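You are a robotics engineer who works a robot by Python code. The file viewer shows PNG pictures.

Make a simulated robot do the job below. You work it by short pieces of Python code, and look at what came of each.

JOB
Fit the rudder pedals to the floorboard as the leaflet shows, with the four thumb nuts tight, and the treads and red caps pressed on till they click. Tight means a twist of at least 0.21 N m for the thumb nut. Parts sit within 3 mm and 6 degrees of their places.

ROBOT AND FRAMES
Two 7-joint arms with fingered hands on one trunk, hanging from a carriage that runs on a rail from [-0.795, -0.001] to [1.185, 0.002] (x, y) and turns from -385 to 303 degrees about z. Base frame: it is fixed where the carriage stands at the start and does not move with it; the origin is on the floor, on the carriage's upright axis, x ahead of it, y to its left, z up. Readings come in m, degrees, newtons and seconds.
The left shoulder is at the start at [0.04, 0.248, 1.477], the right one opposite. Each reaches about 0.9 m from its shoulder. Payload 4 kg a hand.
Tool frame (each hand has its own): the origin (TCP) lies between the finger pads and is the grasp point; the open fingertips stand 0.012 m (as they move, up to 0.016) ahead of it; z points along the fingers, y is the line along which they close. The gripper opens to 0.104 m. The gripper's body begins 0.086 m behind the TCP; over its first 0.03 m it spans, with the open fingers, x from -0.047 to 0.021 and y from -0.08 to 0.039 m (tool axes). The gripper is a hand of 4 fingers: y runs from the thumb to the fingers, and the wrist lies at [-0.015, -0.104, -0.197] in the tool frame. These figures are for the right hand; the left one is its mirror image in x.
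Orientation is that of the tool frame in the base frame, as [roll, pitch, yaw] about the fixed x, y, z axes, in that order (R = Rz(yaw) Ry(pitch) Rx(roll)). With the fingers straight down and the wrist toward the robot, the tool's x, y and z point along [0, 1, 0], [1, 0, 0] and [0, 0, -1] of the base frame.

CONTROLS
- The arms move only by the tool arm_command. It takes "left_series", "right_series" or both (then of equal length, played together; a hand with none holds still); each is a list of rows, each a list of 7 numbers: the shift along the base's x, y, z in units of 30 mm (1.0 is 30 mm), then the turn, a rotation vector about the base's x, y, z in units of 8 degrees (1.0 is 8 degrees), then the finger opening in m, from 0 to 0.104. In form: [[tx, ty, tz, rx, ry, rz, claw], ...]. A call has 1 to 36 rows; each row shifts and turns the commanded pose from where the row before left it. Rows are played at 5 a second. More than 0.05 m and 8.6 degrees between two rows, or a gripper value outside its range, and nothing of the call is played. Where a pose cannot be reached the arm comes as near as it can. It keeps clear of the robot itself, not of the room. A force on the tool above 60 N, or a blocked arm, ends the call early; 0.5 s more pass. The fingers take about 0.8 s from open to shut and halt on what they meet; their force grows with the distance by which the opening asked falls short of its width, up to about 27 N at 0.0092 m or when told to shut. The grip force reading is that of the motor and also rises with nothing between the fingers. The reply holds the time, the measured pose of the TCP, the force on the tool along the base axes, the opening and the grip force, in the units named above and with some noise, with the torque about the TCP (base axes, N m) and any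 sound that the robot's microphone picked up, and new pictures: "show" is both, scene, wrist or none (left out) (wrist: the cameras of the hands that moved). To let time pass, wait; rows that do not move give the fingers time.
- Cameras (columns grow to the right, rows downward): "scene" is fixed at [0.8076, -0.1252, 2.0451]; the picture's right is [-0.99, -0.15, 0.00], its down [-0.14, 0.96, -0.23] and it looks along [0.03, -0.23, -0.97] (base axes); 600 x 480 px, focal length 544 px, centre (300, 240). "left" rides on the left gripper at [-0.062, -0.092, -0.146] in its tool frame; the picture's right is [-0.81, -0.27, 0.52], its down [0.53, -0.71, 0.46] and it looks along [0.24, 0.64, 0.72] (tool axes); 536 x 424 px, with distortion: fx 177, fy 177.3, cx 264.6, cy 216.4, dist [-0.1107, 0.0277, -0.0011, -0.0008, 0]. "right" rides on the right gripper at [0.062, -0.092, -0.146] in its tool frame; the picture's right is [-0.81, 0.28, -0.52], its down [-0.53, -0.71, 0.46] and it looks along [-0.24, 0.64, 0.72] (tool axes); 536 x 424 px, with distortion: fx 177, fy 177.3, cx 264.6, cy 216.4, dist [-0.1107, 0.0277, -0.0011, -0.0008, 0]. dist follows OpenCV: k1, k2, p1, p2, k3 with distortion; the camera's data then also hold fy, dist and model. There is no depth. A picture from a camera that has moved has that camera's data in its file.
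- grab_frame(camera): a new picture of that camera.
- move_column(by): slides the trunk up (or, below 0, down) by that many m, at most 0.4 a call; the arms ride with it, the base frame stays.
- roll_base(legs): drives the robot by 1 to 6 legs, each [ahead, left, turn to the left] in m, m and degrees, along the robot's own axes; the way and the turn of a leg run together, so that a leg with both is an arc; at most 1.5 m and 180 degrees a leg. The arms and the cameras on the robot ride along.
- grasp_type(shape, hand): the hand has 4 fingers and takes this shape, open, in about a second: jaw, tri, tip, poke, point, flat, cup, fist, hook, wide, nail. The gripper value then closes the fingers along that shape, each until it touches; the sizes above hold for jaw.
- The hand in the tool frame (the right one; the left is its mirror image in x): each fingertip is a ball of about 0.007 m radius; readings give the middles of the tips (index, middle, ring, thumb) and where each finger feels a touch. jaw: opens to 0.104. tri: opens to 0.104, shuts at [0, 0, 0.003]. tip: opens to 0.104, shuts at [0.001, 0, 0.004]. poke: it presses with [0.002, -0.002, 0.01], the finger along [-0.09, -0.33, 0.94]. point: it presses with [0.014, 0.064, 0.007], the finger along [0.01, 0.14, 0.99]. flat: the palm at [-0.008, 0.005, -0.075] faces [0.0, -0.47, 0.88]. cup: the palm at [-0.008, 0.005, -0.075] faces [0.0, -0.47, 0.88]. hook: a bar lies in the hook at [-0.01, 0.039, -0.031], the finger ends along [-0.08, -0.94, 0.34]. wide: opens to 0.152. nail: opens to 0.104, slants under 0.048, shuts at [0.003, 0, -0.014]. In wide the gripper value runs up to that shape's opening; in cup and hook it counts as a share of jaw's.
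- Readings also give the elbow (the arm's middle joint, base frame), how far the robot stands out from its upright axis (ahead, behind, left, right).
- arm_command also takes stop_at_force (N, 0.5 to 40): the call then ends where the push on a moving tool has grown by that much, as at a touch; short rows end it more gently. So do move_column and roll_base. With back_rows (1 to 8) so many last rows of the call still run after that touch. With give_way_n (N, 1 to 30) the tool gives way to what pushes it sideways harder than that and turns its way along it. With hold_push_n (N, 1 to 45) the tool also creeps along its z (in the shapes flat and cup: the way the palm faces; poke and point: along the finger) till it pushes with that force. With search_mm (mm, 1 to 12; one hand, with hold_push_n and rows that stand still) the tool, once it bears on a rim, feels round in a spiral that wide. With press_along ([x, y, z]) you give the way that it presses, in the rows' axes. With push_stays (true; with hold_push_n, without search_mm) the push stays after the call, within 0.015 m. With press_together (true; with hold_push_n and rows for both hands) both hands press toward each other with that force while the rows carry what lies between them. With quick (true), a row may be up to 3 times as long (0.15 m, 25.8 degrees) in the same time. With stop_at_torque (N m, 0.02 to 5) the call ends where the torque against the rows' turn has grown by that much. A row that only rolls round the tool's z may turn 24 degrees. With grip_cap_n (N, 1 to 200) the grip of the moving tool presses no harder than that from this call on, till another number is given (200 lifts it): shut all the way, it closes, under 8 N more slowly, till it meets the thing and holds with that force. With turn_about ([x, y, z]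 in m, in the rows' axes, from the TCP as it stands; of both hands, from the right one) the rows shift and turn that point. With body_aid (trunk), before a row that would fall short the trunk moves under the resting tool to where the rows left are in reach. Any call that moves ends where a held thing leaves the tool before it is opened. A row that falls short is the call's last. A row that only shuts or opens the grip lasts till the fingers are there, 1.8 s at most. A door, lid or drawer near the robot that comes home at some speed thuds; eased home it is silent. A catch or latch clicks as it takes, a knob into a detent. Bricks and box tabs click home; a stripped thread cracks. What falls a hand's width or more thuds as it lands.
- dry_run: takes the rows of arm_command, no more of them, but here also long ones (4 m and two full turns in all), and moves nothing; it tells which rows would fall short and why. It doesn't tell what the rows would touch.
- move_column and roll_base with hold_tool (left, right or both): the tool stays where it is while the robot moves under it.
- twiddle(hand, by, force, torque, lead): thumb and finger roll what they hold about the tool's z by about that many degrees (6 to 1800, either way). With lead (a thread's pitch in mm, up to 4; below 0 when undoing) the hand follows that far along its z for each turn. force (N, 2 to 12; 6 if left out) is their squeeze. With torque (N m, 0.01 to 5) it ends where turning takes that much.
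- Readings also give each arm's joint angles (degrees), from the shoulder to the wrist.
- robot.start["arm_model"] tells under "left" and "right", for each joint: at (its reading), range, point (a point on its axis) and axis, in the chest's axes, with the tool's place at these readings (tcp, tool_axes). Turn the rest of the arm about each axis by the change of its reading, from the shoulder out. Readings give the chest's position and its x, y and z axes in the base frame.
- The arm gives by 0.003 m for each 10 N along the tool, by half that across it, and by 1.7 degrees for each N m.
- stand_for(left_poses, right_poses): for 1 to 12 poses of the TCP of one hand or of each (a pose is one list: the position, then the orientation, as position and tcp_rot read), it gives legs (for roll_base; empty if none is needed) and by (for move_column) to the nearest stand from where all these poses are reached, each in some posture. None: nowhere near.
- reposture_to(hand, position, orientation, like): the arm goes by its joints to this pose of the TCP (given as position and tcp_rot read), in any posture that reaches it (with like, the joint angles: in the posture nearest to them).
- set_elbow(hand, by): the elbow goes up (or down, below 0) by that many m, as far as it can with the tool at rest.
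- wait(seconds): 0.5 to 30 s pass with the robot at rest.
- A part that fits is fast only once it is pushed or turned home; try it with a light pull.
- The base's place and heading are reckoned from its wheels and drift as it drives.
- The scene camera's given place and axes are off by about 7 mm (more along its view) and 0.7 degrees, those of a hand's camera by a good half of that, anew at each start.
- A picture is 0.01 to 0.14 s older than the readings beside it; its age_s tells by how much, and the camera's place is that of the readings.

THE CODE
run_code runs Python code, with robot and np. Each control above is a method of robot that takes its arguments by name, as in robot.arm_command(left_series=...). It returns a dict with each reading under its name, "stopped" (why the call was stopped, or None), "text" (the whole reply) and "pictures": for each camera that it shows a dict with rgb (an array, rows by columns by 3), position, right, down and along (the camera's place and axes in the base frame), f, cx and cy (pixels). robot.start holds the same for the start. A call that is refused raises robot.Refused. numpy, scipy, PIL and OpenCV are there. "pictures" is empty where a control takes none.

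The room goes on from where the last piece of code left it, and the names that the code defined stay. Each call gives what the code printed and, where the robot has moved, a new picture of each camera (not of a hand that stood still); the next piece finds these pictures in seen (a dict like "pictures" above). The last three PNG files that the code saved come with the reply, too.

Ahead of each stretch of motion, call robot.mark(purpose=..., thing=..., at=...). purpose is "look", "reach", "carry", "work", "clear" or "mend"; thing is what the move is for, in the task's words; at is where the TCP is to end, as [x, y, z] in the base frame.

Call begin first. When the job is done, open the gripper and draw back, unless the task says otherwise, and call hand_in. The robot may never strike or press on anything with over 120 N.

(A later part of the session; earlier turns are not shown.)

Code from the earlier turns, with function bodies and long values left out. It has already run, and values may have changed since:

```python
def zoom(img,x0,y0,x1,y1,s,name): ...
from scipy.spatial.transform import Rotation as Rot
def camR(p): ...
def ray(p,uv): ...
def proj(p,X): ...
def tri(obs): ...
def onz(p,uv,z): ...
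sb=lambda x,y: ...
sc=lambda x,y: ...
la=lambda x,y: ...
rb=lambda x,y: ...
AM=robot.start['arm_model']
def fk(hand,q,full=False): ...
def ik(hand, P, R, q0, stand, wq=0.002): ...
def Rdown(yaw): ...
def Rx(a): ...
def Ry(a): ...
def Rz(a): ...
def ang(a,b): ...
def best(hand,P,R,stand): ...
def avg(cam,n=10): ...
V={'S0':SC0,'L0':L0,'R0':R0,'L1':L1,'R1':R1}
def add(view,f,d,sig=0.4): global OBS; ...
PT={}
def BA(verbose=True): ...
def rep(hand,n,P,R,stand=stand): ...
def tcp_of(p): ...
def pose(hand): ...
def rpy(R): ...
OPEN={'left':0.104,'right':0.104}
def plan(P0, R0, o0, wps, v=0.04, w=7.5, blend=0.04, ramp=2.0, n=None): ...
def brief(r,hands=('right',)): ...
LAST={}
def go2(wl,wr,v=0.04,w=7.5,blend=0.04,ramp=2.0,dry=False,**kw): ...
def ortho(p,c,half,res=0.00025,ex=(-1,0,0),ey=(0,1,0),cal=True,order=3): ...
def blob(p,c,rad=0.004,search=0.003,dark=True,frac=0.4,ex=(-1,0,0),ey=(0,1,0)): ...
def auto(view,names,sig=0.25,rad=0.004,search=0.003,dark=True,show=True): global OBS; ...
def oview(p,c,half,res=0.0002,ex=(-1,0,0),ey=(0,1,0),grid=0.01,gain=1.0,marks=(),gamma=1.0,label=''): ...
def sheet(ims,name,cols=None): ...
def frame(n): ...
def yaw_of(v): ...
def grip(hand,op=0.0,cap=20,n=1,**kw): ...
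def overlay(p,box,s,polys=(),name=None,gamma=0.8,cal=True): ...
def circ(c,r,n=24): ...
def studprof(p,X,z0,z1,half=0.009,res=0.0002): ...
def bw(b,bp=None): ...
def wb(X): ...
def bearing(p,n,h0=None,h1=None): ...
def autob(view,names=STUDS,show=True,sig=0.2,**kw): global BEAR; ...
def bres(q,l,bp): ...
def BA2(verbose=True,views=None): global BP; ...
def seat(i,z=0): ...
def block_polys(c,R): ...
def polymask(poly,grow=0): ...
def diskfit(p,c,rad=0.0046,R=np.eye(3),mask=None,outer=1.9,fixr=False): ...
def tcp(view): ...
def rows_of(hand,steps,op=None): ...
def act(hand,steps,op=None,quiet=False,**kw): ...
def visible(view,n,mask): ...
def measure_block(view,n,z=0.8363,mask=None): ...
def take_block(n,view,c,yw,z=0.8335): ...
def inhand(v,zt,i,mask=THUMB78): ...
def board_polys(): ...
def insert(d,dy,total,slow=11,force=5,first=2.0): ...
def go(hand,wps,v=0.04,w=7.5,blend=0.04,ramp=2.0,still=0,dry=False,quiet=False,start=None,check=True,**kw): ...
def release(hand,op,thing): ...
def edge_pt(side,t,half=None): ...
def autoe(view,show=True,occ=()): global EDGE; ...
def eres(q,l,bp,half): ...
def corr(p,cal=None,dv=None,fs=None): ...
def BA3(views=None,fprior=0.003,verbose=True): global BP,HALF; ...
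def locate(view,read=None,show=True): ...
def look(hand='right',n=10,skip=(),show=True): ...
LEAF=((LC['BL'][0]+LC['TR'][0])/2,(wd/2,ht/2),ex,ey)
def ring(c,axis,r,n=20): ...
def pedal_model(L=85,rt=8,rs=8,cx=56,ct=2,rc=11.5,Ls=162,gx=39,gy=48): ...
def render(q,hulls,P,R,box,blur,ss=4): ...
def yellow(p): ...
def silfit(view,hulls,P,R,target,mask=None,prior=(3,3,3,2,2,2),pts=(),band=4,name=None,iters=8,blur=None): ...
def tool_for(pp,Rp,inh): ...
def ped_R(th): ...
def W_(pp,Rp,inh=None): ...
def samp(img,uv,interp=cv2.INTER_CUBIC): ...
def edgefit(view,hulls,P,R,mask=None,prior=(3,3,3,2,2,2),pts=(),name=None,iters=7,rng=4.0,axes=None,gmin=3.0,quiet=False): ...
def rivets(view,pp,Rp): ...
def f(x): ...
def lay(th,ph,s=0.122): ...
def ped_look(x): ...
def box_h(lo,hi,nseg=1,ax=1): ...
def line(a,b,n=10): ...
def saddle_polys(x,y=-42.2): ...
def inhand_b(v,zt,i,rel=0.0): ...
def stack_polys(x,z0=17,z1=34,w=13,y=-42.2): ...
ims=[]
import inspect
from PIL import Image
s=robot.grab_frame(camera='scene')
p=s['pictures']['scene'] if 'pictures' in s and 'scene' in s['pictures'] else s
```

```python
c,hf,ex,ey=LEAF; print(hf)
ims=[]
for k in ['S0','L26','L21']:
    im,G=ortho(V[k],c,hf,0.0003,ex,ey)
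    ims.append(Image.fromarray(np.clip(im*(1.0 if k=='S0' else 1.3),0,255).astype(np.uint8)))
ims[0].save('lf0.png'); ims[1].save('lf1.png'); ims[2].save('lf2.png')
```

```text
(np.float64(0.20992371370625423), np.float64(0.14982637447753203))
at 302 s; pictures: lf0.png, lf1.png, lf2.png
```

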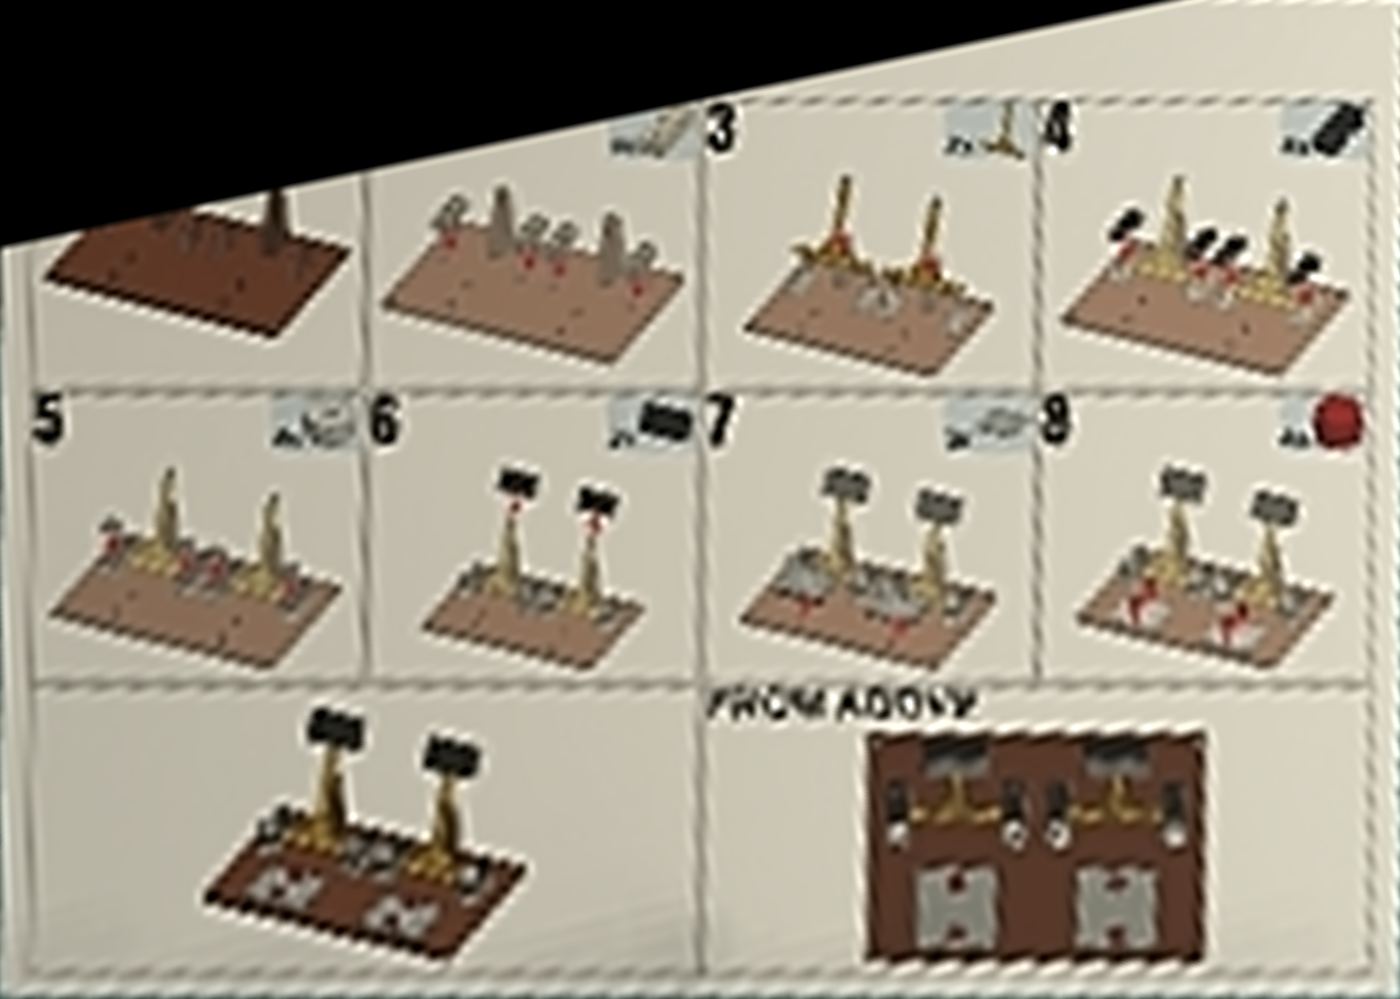

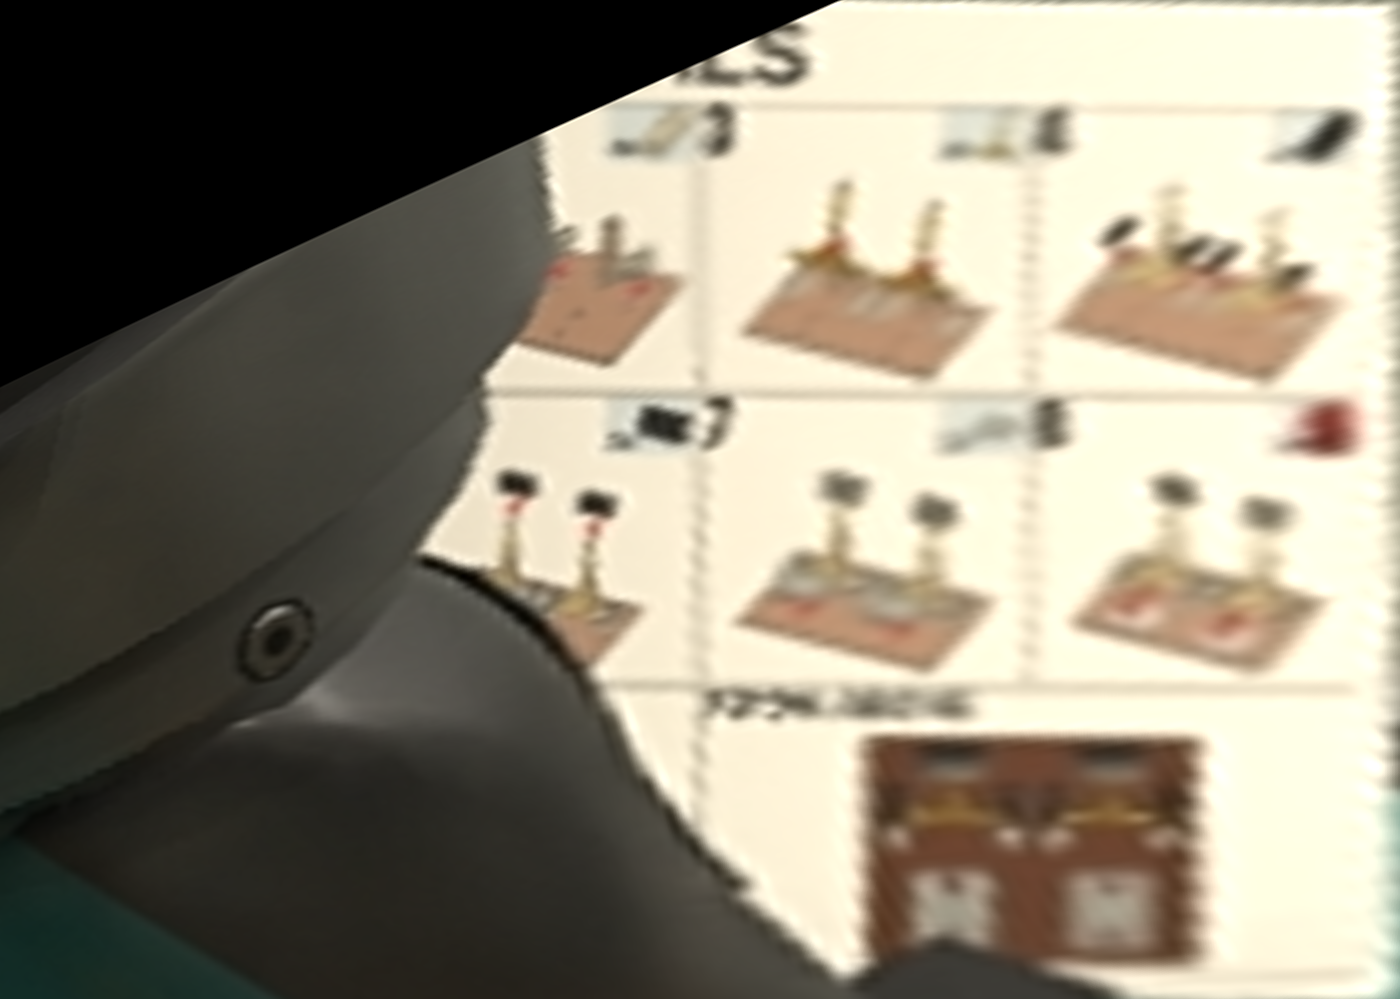

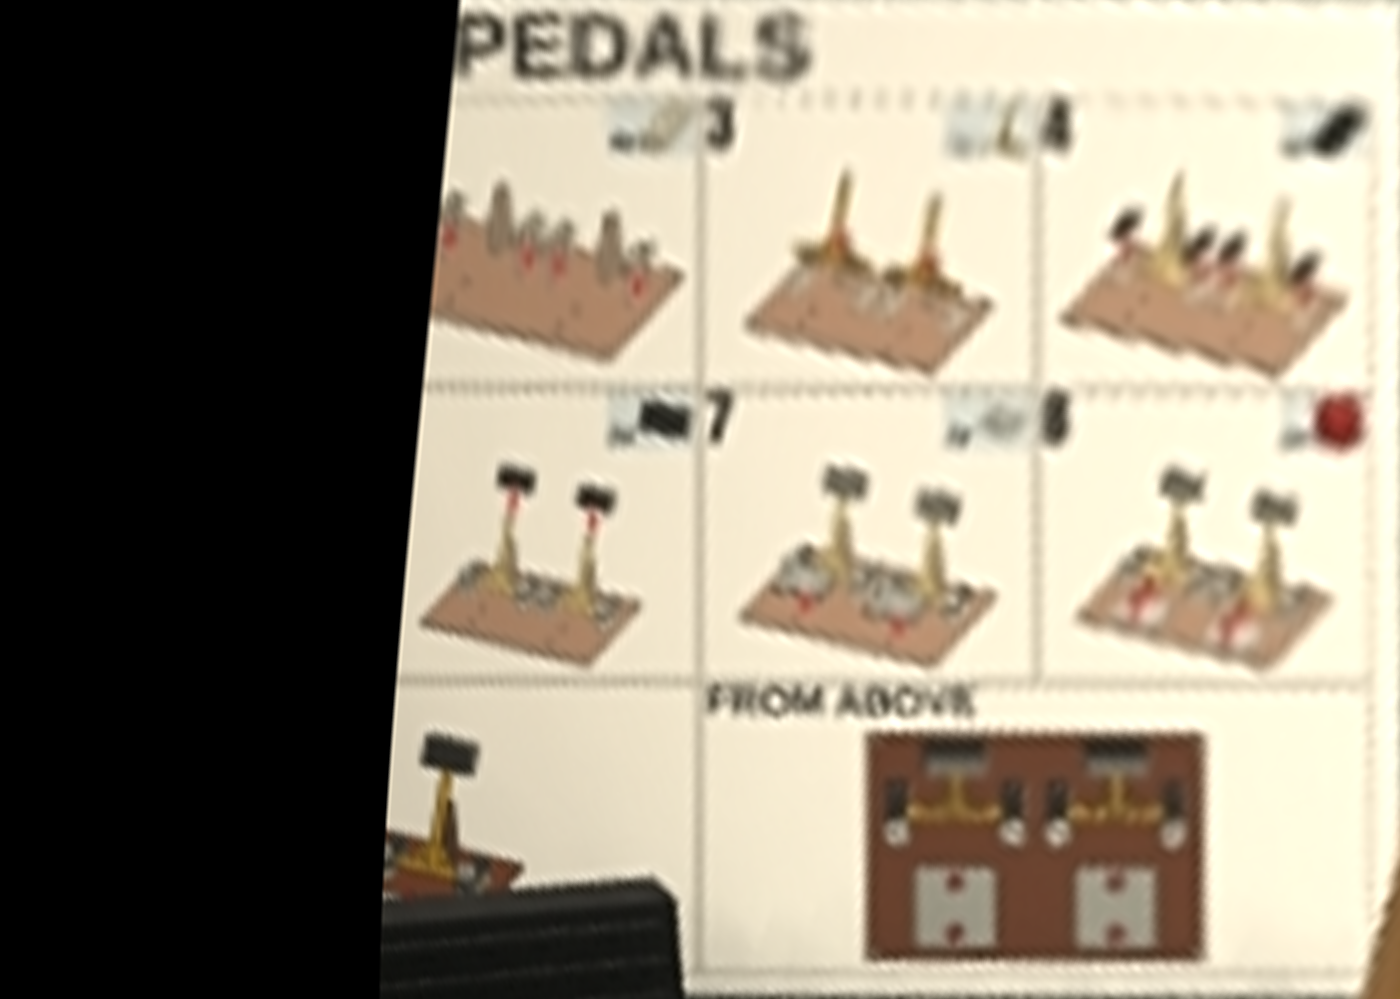

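```python
def segd(a,b,c,d):
    s=np.linspace(0,1,41)[:,None]; A=a+s*(b-a); C=c+s*(d-c)
    return np.linalg.norm(A[:,None]-C[None],axis=2).min()
th=np.radians(20.5); SD=np.array([0,-np.sin(th),np.cos(th)])
def obstacles(treads=()):
    ob=[]
    for nm,x in (('L',100),('R',-100)):
        p=bw([x,-42.2,17]); ob.append(('stem'+nm,p,p+SD*0.175,0.008))
        ob.append(('stop'+nm,bw([x,-95,0]),bw([x,-95,105]),0.013))
        if nm in treads: c=p+SD*0.185; ob.append(('tread'+nm,c-[0.028,0,0],c+[0.028,0,0],0.028))
    return ob
def clear(hand,P,R,q0,chest=1.31,treads=()):
    st=(0.8231,-90.2,chest); q,e,el=ik(hand,P,R,q0,st)
    m=1 if hand=='right' else -1; T=lambda v:np.array(P)+R@(np.array(v)*[m,1,1])
    w=T([-0.015,-0.104,-0.197]); parts=[('fore',w,el,0.045),('neck',w,T([-0.012,-0.02,-0.10]),0.042),('cam',T([0.062,-0.092,-0.146]),T([0.05,-0.10,-0.16]),0.022),('knuck',T([-0.012,0.02,-0.08]),T([-0.012,-0.02,-0.09]),0.036),('fing',T([-0.005,0.035,-0.07]),T([0,0.035,0]),0.014),('thumb',T([0,-0.04,-0.07]),T([0,-0.035,0]),0.014)]
    out=sorted((segd(a,b,c,d)-r1-r2,n1+'/'+n2) for n1,a,b,r1 in parts for n2,c,d,r2 in obstacles(treads))
    rg=np.array(AM[hand]['range'])
    return q,e,el,out[:3],np.min(np.minimum(q-rg[:,0],rg[:,1]-q))
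q0=LAST['r']['right_joint angles']
for ch in (1.31,1.38):
  for yaw in (-10,-17,-25):
    for P in ([0.81,-0.50,0.91],[0.80,-0.58,0.90],[0.797,-0.6216,0.865],[0.797,-0.6216,0.8325]):
        q,e,el,o,mg=clear('right',P,Rdown(yaw),q0,ch); print(ch,yaw,P,round(e,4),el.round(2),round(mg),[(round(d*1000),n) for d,n in o])
for yaw in (-20,0,20):
    for P in ([0.6514,-0.5,0.91],[0.6514,-0.661,0.8325]):
        q,e,el,o,mg=clear('right',P,Rdown(yaw),q0); print('n2',yaw,P,round(e,4),el.round(2),round(mg),[(round(d*1000),n) for d,n in o])
for i in (1,2,3,4):
    P=PT['s%df'%i]*[1,1,0]+[0,0,0.876]
    q,e,el,o,mg=clear('right',P,Rdown(0),q0); print('seat',i,round(e,4),q.round(),round(mg),[(round(d*1000),n) for d,n in o])
```

```text
1.31 -10 [0.81, -0.5, 0.91] 0.0 [ 0.48 -0.28  1.12] 26 [(19, 'knuck/stemR'), (34, 'knuck/stopR'), (35, 'neck/stemR')]
1.31 -10 [0.8, -0.58, 0.9] 0.0 [ 0.5  -0.29  1.12] 36 [(14, 'neck/stemR'), (25, 'knuck/stemR'), (40, 'knuck/stopR')]
1.31 -10 [0.797, -0.6216, 0.865] 0.0 [ 0.53 -0.29  1.11] 36 [(18, 'neck/stemR'), (25, 'fore/stemR'), (29, 'cam/stemL')]
1.31 -10 [0.797, -0.6216, 0.8325] 0.0 [ 0.54 -0.29  1.1 ] 34 [(9, 'fore/stemR'), (16, 'neck/stemR'), (29, 'neck/stopR')]
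1.31 -17 [0.81, -0.5, 0.91] 0.0 [ 0.49 -0.29  1.12] 22 [(17, 'knuck/stemR'), (33, 'knuck/stopR'), (38, 'neck/stemR')]
1.31 -17 [0.8, -0.58, 0.9] 0.0 [ 0.51 -0.3   1.12] 32 [(18, 'neck/stemR'), (27, 'knuck/stemR'), (30, 'cam/stemL')]
1.31 -17 [0.797, -0.6216, 0.865] 0.0 [ 0.54 -0.3   1.11] 34 [(23, 'cam/stemL'), (26, 'neck/stemR'), (31, 'fore/stemR')]
1.31 -17 [0.797, -0.6216, 0.8325] 0.0 [ 0.55 -0.29  1.1 ] 32 [(16, 'fore/stemR'), (27, 'neck/stemR'), (28, 'cam/stemL')]
1.31 -25 [0.81, -0.5, 0.91] 0.0 [ 0.5  -0.3   1.13] 18 [(16, 'knuck/stemR'), (32, 'knuck/stopR'), (35, 'fing/stopR')]
1.31 -25 [0.8, -0.58, 0.9] 0.0 [ 0.53 -0.3   1.13] 27 [(21, 'cam/stemL'), (22, 'neck/stemR'), (30, 'knuck/stemR')]
1.31 -25 [0.797, -0.6216, 0.865] 0.0 [ 0.56 -0.3   1.12] 31 [(22, 'cam/stemL'), (35, 'neck/stemR'), (38, 'fore/stemR')]
1.31 -25 [0.797, -0.6216, 0.8325] 0.0 [ 0.57 -0.29  1.1 ] 29 [(24, 'fore/stemR'), (25, 'cam/stemL'), (37, 'neck/stemR')]
1.38 -10 [0.81, -0.5, 0.91] 0.0 [ 0.5  -0.24  1.13] 33 [(19, 'knuck/stemR'), (34, 'knuck/stopR'), (35, 'neck/stemR')]
1.38 -10 [0.8, -0.58, 0.9] 0.0 [ 0.52 -0.27  1.15] 37 [(14, 'neck/stemR'), (25, 'knuck/stemR'), (40, 'knuck/stopR')]
1.38 -10 [0.797, -0.6216, 0.865] 0.0 [ 0.56 -0.28  1.16] 31 [(18, 'neck/stemR'), (29, 'cam/stemL'), (30, 'fore/stemR')]
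1.38 -10 [0.797, -0.6216, 0.8325] 0.0 [ 0.58 -0.27  1.15] 28 [(14, 'fore/stemR'), (16, 'neck/stemR'), (29, 'neck/stopR')]
1.38 -17 [0.81, -0.5, 0.91] 0.0 [ 0.51 -0.24  1.13] 29 [(17, 'knuck/stemR'), (33, 'knuck/stopR'), (38, 'neck/stemR')]
1.38 -17 [0.8, -0.58, 0.9] 0.0 [ 0.54 -0.27  1.15] 35 [(18, 'neck/stemR'), (27, 'knuck/stemR'), (30, 'cam/stemL')]
1.38 -17 [0.797, -0.6216, 0.865] 0.0 [ 0.57 -0.28  1.16] 29 [(23, 'cam/stemL'), (26, 'neck/stemR'), (38, 'fore/stemR')]
1.38 -17 [0.797, -0.6216, 0.8325] 0.0 [ 0.59 -0.28  1.16] 25 [(23, 'fore/stemR'), (27, 'neck/stemR'), (28, 'cam/stemL')]
1.38 -25 [0.81, -0.5, 0.91] 0.0 [ 0.53 -0.23  1.12] 24 [(16, 'knuck/stemR'), (32, 'knuck/stopR'), (35, 'fing/stopR')]
1.38 -25 [0.8, -0.58, 0.9] 0.0 [ 0.55 -0.27  1.15] 32 [(21, 'cam/stemL'), (22, 'neck/stemR'), (30, 'knuck/stemR')]
1.38 -25 [0.797, -0.6216, 0.865] 0.0 [ 0.59 -0.28  1.16] 26 [(22, 'cam/stemL'), (35, 'neck/stemR'), (46, 'fore/stemR')]
1.38 -25 [0.797, -0.6216, 0.8325] 0.0 [ 0.61 -0.28  1.16] 22 [(25, 'cam/stemL'), (33, 'fore/stemR'), (37, 'neck/stemR')]
n2 -20 [0.6514, -0.5, 0.91] 0.0 [ 0.37 -0.22  1.14] 30 [(48, 'neck/stemR'), (50, 'thumb/stemR'), (51, 'knuck/stemR')]
n2 -20 [0.6514, -0.661, 0.8325] 0.0 [ 0.47 -0.28  1.11] 46 [(15, 'fore/stemR'), (18, 'neck/stemR'), (27, 'cam/stemR')]
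n2 0 [0.6514, -0.5, 0.91] 0.0 [ 0.34 -0.2   1.15] 29 [(48, 'knuck/stemR'), (53, 'neck/stemR'), (54, 'fing/stopR')]
n2 0 [0.6514, -0.661, 0.8325] 0.0 [ 0.45 -0.27  1.12] 50 [(17, 'cam/stemR'), (32, 'cam/stopR'), (48, 'fore/stemR')]
n2 20 [0.6514, -0.5, 0.91] 0.0 [ 0.33 -0.19  1.16] 30 [(41, 'knuck/stemR'), (42, 'fing/stopR'), (52, 'knuck/stopR')]
n2 20 [0.6514, -0.661, 0.8325] 0.0 [ 0.44 -0.27  1.13] 53 [(33, 'cam/stemR'), (41, 'cam/stopR'), (84, 'fore/stemR')]
seat 1 0.0 [ 44.  -7. -82.  79.   6. -86.  82.] 16 [(30, 'knuck/stemL'), (37, 'knuck/stopL'), (49, 'fing/stemL')]
seat 2 0.0 [ 38.  17. -76. 104.   5. -87.  77.] 28 [(50, 'fing/stemL'), (51, 'knuck/stemL'), (56, 'knuck/stopL')]
seat 3 0.0 [ 36.  27. -74. 110.   6. -84.  75.] 31 [(30, 'knuck/stemR'), (37, 'knuck/stopR'), (49, 'fing/stemR')]
seat 4 0.0 [ 33.  51. -69. 121.  13. -71.  73.] 23 [(50, 'fing/stemR'), (51, 'knuck/stemR'), (56, 'knuck/stopR')]
at 302 s; pictures: none, as the robot has not moved
```

```python
def pathclear(hand,wps,chest=1.31,treads=(),v=0.04,w=7.5,blend=0.04,P0=None,R0=None):
    if P0 is None: P0,R0=pose(hand)
    rows=plan(P0,R0,0.05,wps,v,w,blend); P=np.array(P0,float); R=R0; q=LAST['r'][hand+'_joint angles']; worst=(9,); mm=99
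    for r_ in rows:
        P=P+np.array(r_[:3])*0.03; R=Rot.from_rotvec(np.radians(np.array(r_[3:6])*8)).as_matrix()@R
        q,e,el,o,mg=clear(hand,P,R,q,chest,treads); mm=min(mm,mg)
        if o[0][0]<worst[0]: worst=(round(o[0][0],3),o[0][1],P.round(3))
    print(len(rows),'rows; worst',worst,'joint margin',round(mm)); return worst[0]
n1=PT['n1']
wps=[([1.002,-0.468,0.905],None,0.088),([0.995,-0.395,0.915],None,0.06),([0.83,-0.395,0.915],Rdown(-8),0.06),([0.822,-0.56,0.905],Rdown(-20),0.06),([n1[0]+0.003,n1[1]+0.004,0.885],Rdown(-22),0.06),([n1[0],n1[1],0.862],Rdown(-22),0.06)]
d=pathclear('right',wps)
if d>0.012:
    robot.mark(purpose='reach',thing='thumb nut',at=[float(n1[0]),float(n1[1]),0.862])
    r=go('right',wps,blend=0.035)
    r=robot.grasp_type(shape='tip',hand='right'); LAST['r']=r; OPEN['right']=0.104; brief(r); print(r['right_fingertips'])
    nm=look('right',10)
    overlay(V[nm],(0,0,536,424),2,[PT['n1'],PT['n2']],'ov.png')
```

```text
16 rows; worst (np.float64(0.014), 'cam/stemL', array([ 0.805, -0.605,  0.89 ])) joint margin 14
t=308.2 stopped=None
 right: pos [0.797, -0.6211, 0.86] rot [-179.8, 0.5, -21.9] F [0.4, 0.3, -0.1] T [0.02, 0.03, 0.01] open 0.0602 grip 0.2 q [54.1, 9.2, -76.7, 66.9, 17.8, -76.7, 84.8]
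   right joints allow a turn about the tool's z of: [50.0, -120.0]
 chest z 1.3101
t=309.4 stopped=None
 right: pos [0.7973, -0.6208, 0.8602] rot [-179.8, 0.5, -21.8] F [-0.2, -0.1, -0.6] T [0.01, 0.01, -0.01] open 0.0939 grip 0.0 q [54.1, 9.2, -76.7, 67.1, 17.7, -76.8, 84.9]
 chest z 1.3101
[[-0.0001, 0.0565, 0.0025], [-0.0085, -0.0034, -0.0456], [-0.025, -0.0062, -0.0551], [-0.0001, -0.0589, 0.0013]]
R49 dv [-1.03  0.51 -1.33] [ 0.    0.   -0.07] sd [0.57 0.14 0.46] res {'TR': [0.0, -0.1]} {} edges 11 0.24
at 314 s; pictures: scene, right, ov.png
```

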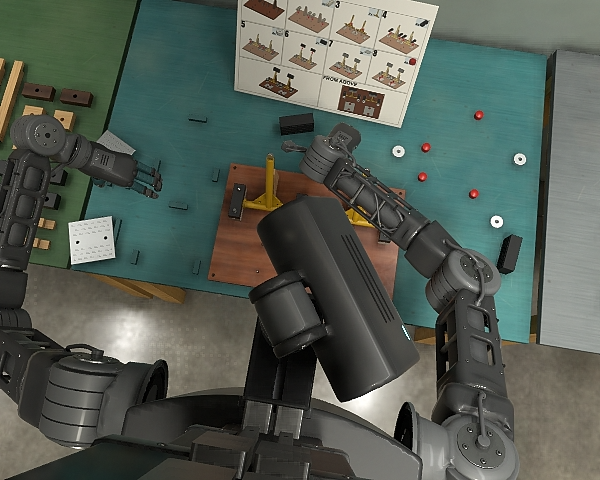

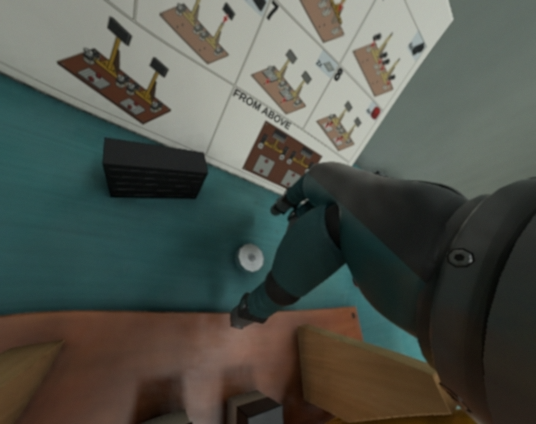

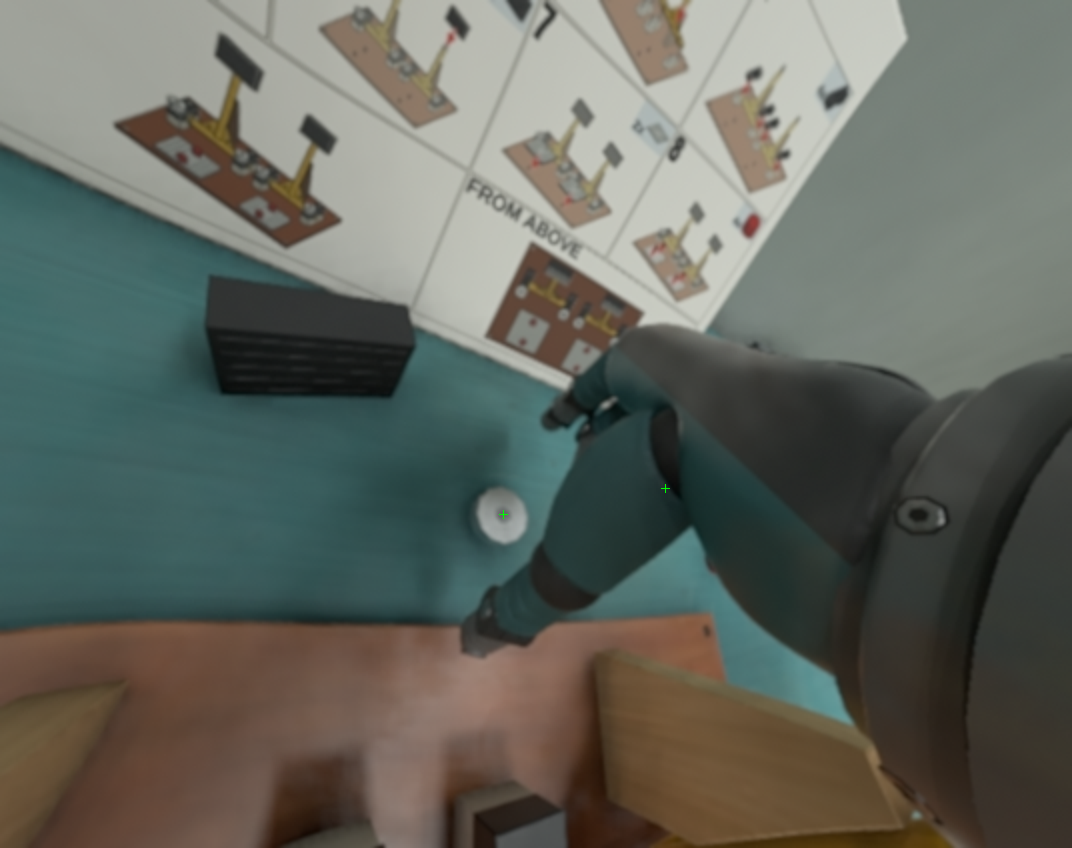

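```python
for k in ('R49',):
    p=V[k]
    d=diskfit(p,PT['n1'],0.0042,outer=2.2); print(d)
    d2=diskfit(p,PT['n1'],0.015,outer=1.25); print(d2)
    print(tcp(k)[0])
ims=[oview(V['R49'],PT['n1'],0.026,0.0001,marks=[PT['n1'],ring(PT['n1'],0.015) if False else PT['n1']],label='R49'),oview(V['S0'],PT['n1'],0.026,0.0001,marks=[PT['n1']],label='S0')]
for k in ('L21','L33','L26'):
    try: ims.append(oview(V[k],PT['n1'],0.026,0.0001,marks=[PT['n1']],label=k))
    except Exception as e: print(e)
sheet(ims,'sh.png',3)
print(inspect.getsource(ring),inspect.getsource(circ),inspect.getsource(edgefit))
```

```text
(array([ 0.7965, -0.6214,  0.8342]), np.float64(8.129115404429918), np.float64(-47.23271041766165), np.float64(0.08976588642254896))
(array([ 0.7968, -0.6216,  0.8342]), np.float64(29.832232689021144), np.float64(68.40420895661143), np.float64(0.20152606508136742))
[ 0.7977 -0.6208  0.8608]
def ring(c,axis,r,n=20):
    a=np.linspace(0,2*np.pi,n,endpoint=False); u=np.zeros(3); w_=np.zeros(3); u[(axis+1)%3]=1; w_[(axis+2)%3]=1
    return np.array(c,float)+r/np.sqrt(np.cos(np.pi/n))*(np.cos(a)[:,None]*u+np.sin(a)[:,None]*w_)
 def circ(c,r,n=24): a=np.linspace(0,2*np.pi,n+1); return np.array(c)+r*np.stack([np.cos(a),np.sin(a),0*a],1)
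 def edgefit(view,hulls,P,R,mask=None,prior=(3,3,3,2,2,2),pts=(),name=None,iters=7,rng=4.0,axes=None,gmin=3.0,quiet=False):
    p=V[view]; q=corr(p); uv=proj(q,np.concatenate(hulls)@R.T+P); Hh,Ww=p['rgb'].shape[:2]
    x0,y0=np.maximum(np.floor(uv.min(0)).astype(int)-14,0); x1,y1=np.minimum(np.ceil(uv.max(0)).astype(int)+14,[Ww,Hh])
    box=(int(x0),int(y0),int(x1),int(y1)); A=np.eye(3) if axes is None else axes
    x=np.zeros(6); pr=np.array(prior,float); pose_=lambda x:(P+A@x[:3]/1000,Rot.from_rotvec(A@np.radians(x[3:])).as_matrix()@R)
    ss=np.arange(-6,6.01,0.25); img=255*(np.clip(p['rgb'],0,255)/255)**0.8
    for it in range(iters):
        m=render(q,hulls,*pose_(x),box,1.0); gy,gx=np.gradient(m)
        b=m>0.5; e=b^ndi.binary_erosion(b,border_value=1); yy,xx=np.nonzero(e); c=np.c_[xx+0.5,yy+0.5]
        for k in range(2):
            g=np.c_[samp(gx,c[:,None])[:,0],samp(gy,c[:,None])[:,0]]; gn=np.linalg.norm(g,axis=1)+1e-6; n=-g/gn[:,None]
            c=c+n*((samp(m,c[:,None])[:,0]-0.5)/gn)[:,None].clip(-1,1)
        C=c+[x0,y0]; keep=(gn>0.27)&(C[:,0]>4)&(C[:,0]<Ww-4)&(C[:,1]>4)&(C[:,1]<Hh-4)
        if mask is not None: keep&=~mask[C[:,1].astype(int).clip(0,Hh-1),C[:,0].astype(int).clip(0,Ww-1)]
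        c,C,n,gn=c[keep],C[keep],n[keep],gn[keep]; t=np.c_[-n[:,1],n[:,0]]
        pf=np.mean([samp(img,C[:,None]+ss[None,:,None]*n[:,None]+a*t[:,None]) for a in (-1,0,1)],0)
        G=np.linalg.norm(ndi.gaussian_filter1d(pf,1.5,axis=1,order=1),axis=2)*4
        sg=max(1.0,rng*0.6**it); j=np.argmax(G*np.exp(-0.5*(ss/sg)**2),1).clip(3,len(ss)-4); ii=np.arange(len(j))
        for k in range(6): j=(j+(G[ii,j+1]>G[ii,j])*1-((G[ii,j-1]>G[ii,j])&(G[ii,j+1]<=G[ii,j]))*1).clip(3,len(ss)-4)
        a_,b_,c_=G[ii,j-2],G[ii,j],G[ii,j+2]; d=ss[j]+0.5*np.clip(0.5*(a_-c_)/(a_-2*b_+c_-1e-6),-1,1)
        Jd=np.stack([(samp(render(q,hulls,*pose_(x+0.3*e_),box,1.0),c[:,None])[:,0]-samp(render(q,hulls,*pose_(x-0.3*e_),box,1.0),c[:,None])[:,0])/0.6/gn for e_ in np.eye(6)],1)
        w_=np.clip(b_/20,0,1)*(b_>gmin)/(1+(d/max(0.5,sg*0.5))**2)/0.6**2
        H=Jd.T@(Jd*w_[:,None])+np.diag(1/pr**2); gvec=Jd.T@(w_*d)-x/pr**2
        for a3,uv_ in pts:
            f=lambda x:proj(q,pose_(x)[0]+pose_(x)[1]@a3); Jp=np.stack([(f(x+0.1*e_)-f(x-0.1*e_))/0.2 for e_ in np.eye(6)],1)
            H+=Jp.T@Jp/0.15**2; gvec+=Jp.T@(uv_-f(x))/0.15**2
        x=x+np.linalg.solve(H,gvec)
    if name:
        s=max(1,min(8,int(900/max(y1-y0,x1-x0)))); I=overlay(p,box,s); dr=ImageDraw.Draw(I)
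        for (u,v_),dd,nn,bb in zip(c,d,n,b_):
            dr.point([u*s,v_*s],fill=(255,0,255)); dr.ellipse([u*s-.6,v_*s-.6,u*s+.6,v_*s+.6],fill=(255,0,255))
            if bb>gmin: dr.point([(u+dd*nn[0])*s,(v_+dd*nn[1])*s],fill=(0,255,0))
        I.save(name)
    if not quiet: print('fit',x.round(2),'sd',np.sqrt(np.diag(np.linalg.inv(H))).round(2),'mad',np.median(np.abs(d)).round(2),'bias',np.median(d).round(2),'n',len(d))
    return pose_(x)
at 314 s; pictures: sh.png
```

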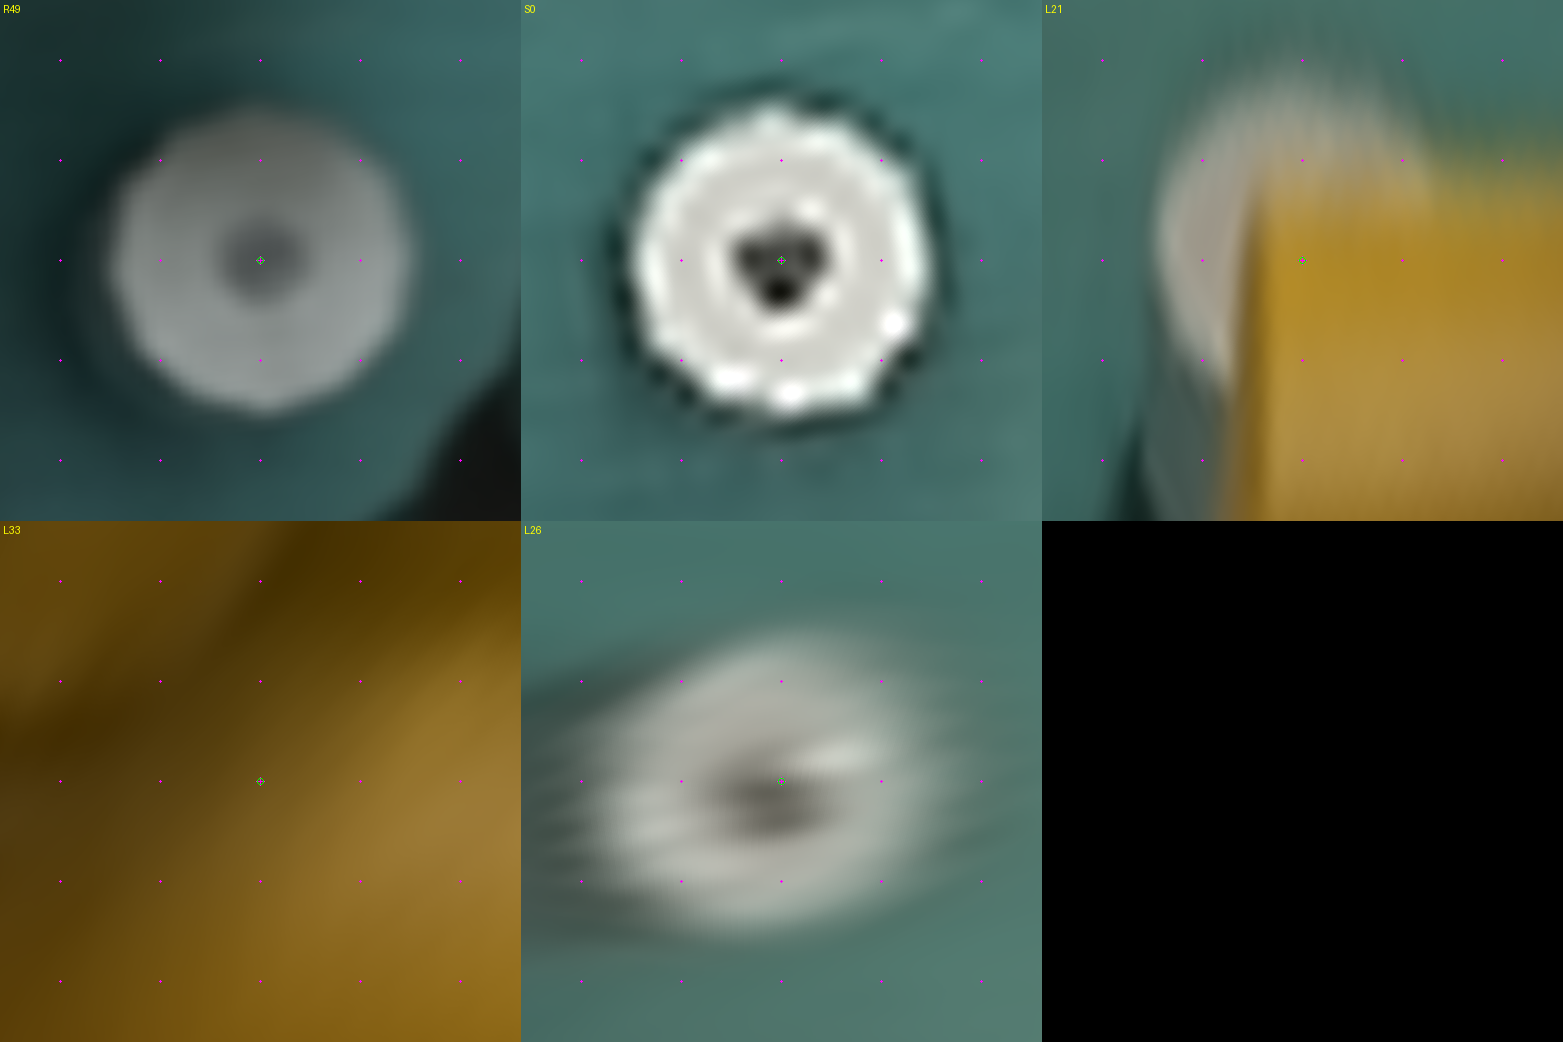

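```python
c=np.array([0.7966,-0.6215,0.8333]); Rg=Rdown(-19)
robot.mark(purpose='reach',thing='thumb nut',at=c.tolist())
r=go('right',[(c-Rg[:,0]*0.0004+[0,0,0.012],Rg,0.05),(c-Rg[:,0]*0.0004,Rg,0.05)],v=0.008,w=2,ramp=1,start='R49',stop_at_force=4)
print(r['right_fingertips'])
nm=look('right',6)
print(tcp(nm)[0], diskfit(V[nm],PT['n1'],0.0042,outer=2.2))
overlay(V[nm],(180,150,380,330),5,[PT['n1'],circ(PT['n1'],0.015)],'ov.png')
```

```text
t=316.2 stopped=None
 right: pos [0.795, -0.622, 0.8352] rot [-179.9, -0.1, -19.2] F [-0.6, 0.7, 0.3] T [0.0, -0.01, -0.01] open 0.0493 grip 0.1 q [53.2, 9.4, -78.9, 64.5, 17.6, -71.2, 84.5]
   right joints allow a turn about the tool's z of: [50.0, -110.0]
 chest z 1.3096
[[-0.0004, 0.0314, 0.0049], [-0.0082, -0.0038, -0.0467], [-0.025, -0.0062, -0.0551], [0.0002, -0.0334, 0.0035]]
R50 dv [-0.28  0.74 -0.57] [ 0.01 -0.01  0.01] sd [0.59 0.12 0.42] res {'TR': [-0.3, -0.3]} {} edges 10 0.16
[ 0.7957 -0.6215  0.8345] (array([ 0.7964, -0.6212,  0.8342]), np.float64(7.441323670237704), np.float64(-30.55556121001589), np.float64(0.14043428731099988))
at 319 s; pictures: scene, right, ov.png
```

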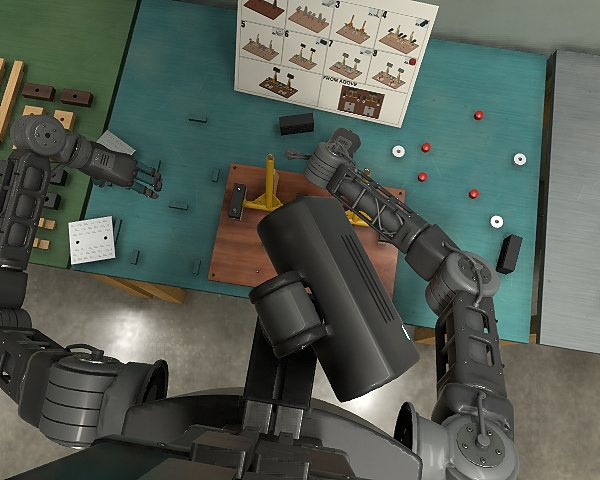

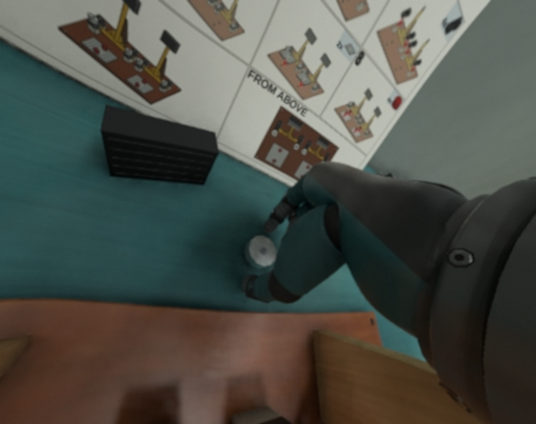

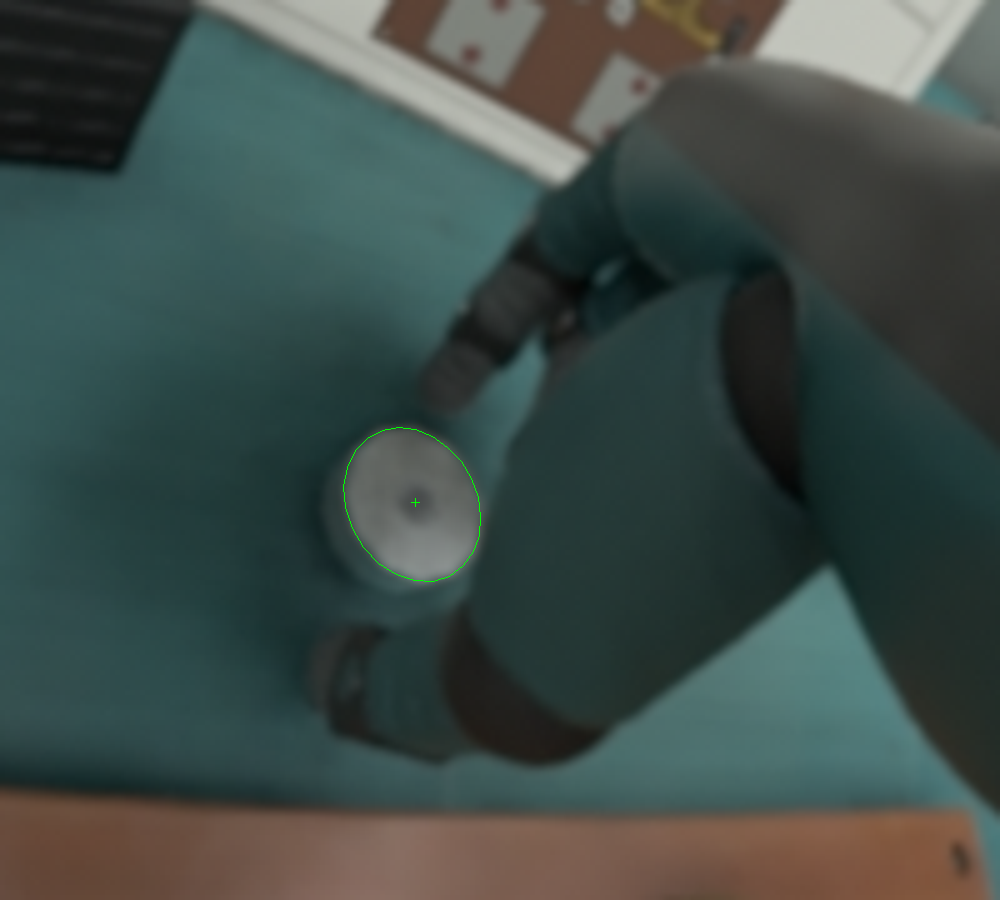

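```python
r=grip('right',0.0,12)
nm=look('right',6)
P,R=tcp(nm); d=diskfit(V[nm],PT['n1'],0.0042,outer=2.2); print(P,d, (R.T@(d[0]-P)*1000).round(2))
overlay(V[nm],(220,200,320,300),8,[PT['n1'],circ(PT['n1'],0.015)],'ov.png')
```

```text
t=322.7 stopped=None
 right: pos [0.795, -0.6221, 0.8353] rot [-180.0, -0.1, -19.2] F [-1.0, 0.3, 0.6] T [0.03, 0.01, 0.0] open 0.0229 grip 12.2 q [53.2, 9.4, -78.9, 64.5, 17.6, -71.2, 84.5]
   left_mean force: [-0.16, 0.09, -0.23]
   right_mean force: [-0.14, 0.14, -0.11]
   right_touch: [[0.0001, 0.0133, 0.0036], -, -, [-0.0001, -0.0144, 0.0033]]
   right joints allow a turn about the tool's z of: [50.0, -110.0]
 chest z 1.3096
[[0.0002, 0.0177, 0.0046], [-0.009, -0.0036, -0.0521], [-0.0253, -0.006, -0.0598], [-0.0003, -0.0189, 0.0035]]
R51 dv [-0.31  0.74 -0.59] [ 0.01 -0.01  0.01] sd [0.61 0.12 0.42] res {'TR': [-0.3, -0.3]} {} edges 10 0.14
[ 0.7958 -0.6215  0.8346] (array([ 0.7968, -0.6209,  0.8342]), np.float64(4.568397107792906), np.float64(-24.848728111339604), np.float64(0.17122518464494088)) [ 0.78 -0.86  0.41]
at 325 s; pictures: scene, right, ov.png
```

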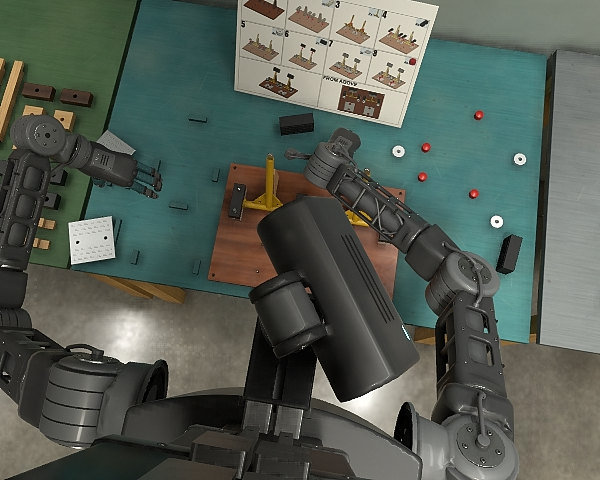

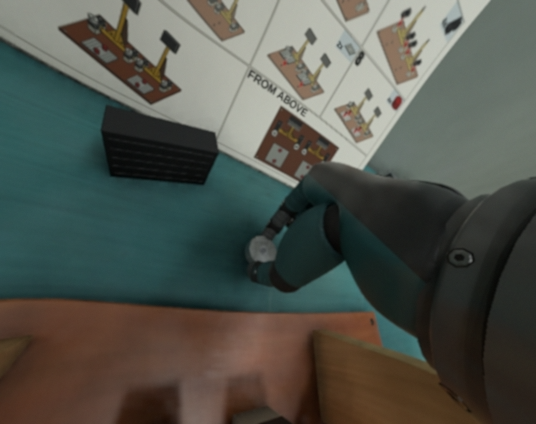

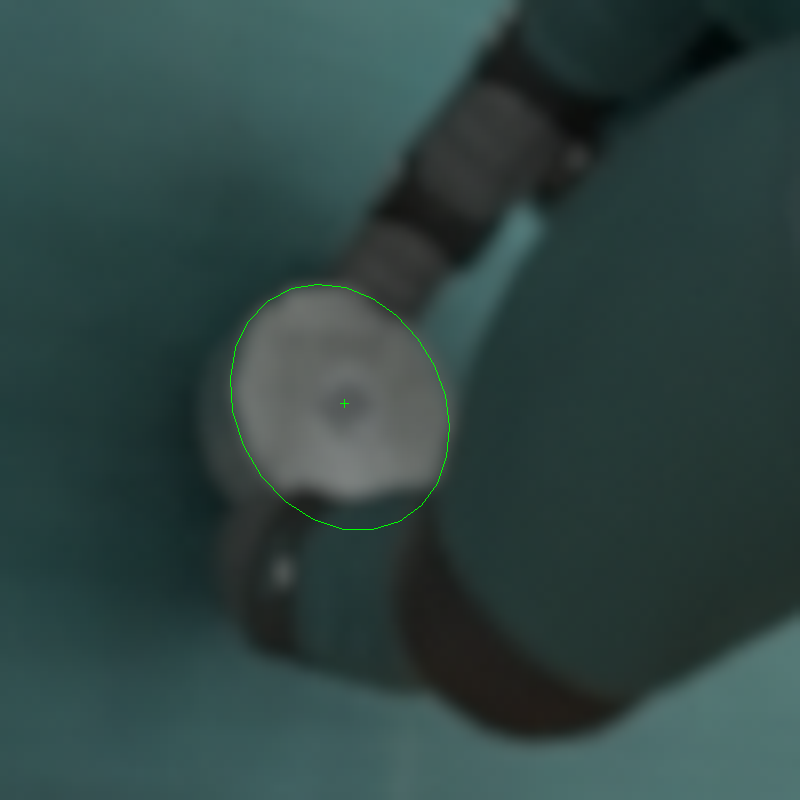

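```python
NOFF=np.array([0.0007,-0.0006,0.0004])   # nut top centre in tool frame
def nut_tcp(i,gap,R=None,off=None):
    R=Rdown(0) if R is None else R; off=NOFF if off is None else off
    return PT['s%df'%i]+[0,0,gap+0.0138]-R@off
tg=nut_tcp(2,0.005)
wps=[([0.797,-0.619,0.87],None,None),([0.815,-0.58,0.912],Rdown(-18),None),([0.842,-0.48,0.912],Rdown(-5),None),([tg[0],tg[1],0.908],Rdown(0),None),(tg,Rdown(0),None)]
d=pathclear('right',wps,blend=0.03)
if d>0.012:
    robot.mark(purpose='carry',thing='thumb nut',at=tg.tolist())
    r=go('right',wps,v=0.03,blend=0.03)
    nm=look('right',10)
    P,R=tcp(nm); print(P,tg,rpy(R))
    nt=P+R@NOFF
    overlay(V[nm],(120,120,420,420),3.5,[nt,circ(nt,0.015)]+[PT[k] for k in PT if k[0]=='s' or k[:3]=='pin'],'ov.png')
```

```text
9 rows; worst (np.float64(0.017), 'cam/stemL', array([ 0.808, -0.594,  0.896])) joint margin 25
t=331.1 stopped=None
 right: pos [0.8603, -0.4414, 0.8935] rot [179.8, -0.2, 0.0] F [0.7, -0.3, -0.7] T [-0.01, 0.01, 0.03] open 0.0212 grip 12.0 q [49.8, 19.2, -86.3, 105.7, 13.8, -87.0, 85.7]
   right_touch: [[0.0002, 0.0149, 0.0038], -, -, [-0.0007, -0.0142, 0.0027]]
   right joints allow a turn about the tool's z of: [90.0, -240.0]
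 chest z 1.3097
R52 dv [0.35 0.47 1.25] [0.01 0.02 0.01] sd [0.25 0.32 0.21] res {'TL': [0.0, 0.1]} {'pinR1': 0.7} edges 12 0.14
[ 0.8603 -0.4418  0.8941] [ 0.8588 -0.443   0.8936] [179.66  -0.33   0.02]
at 335 s; pictures: scene, right, ov.png
```

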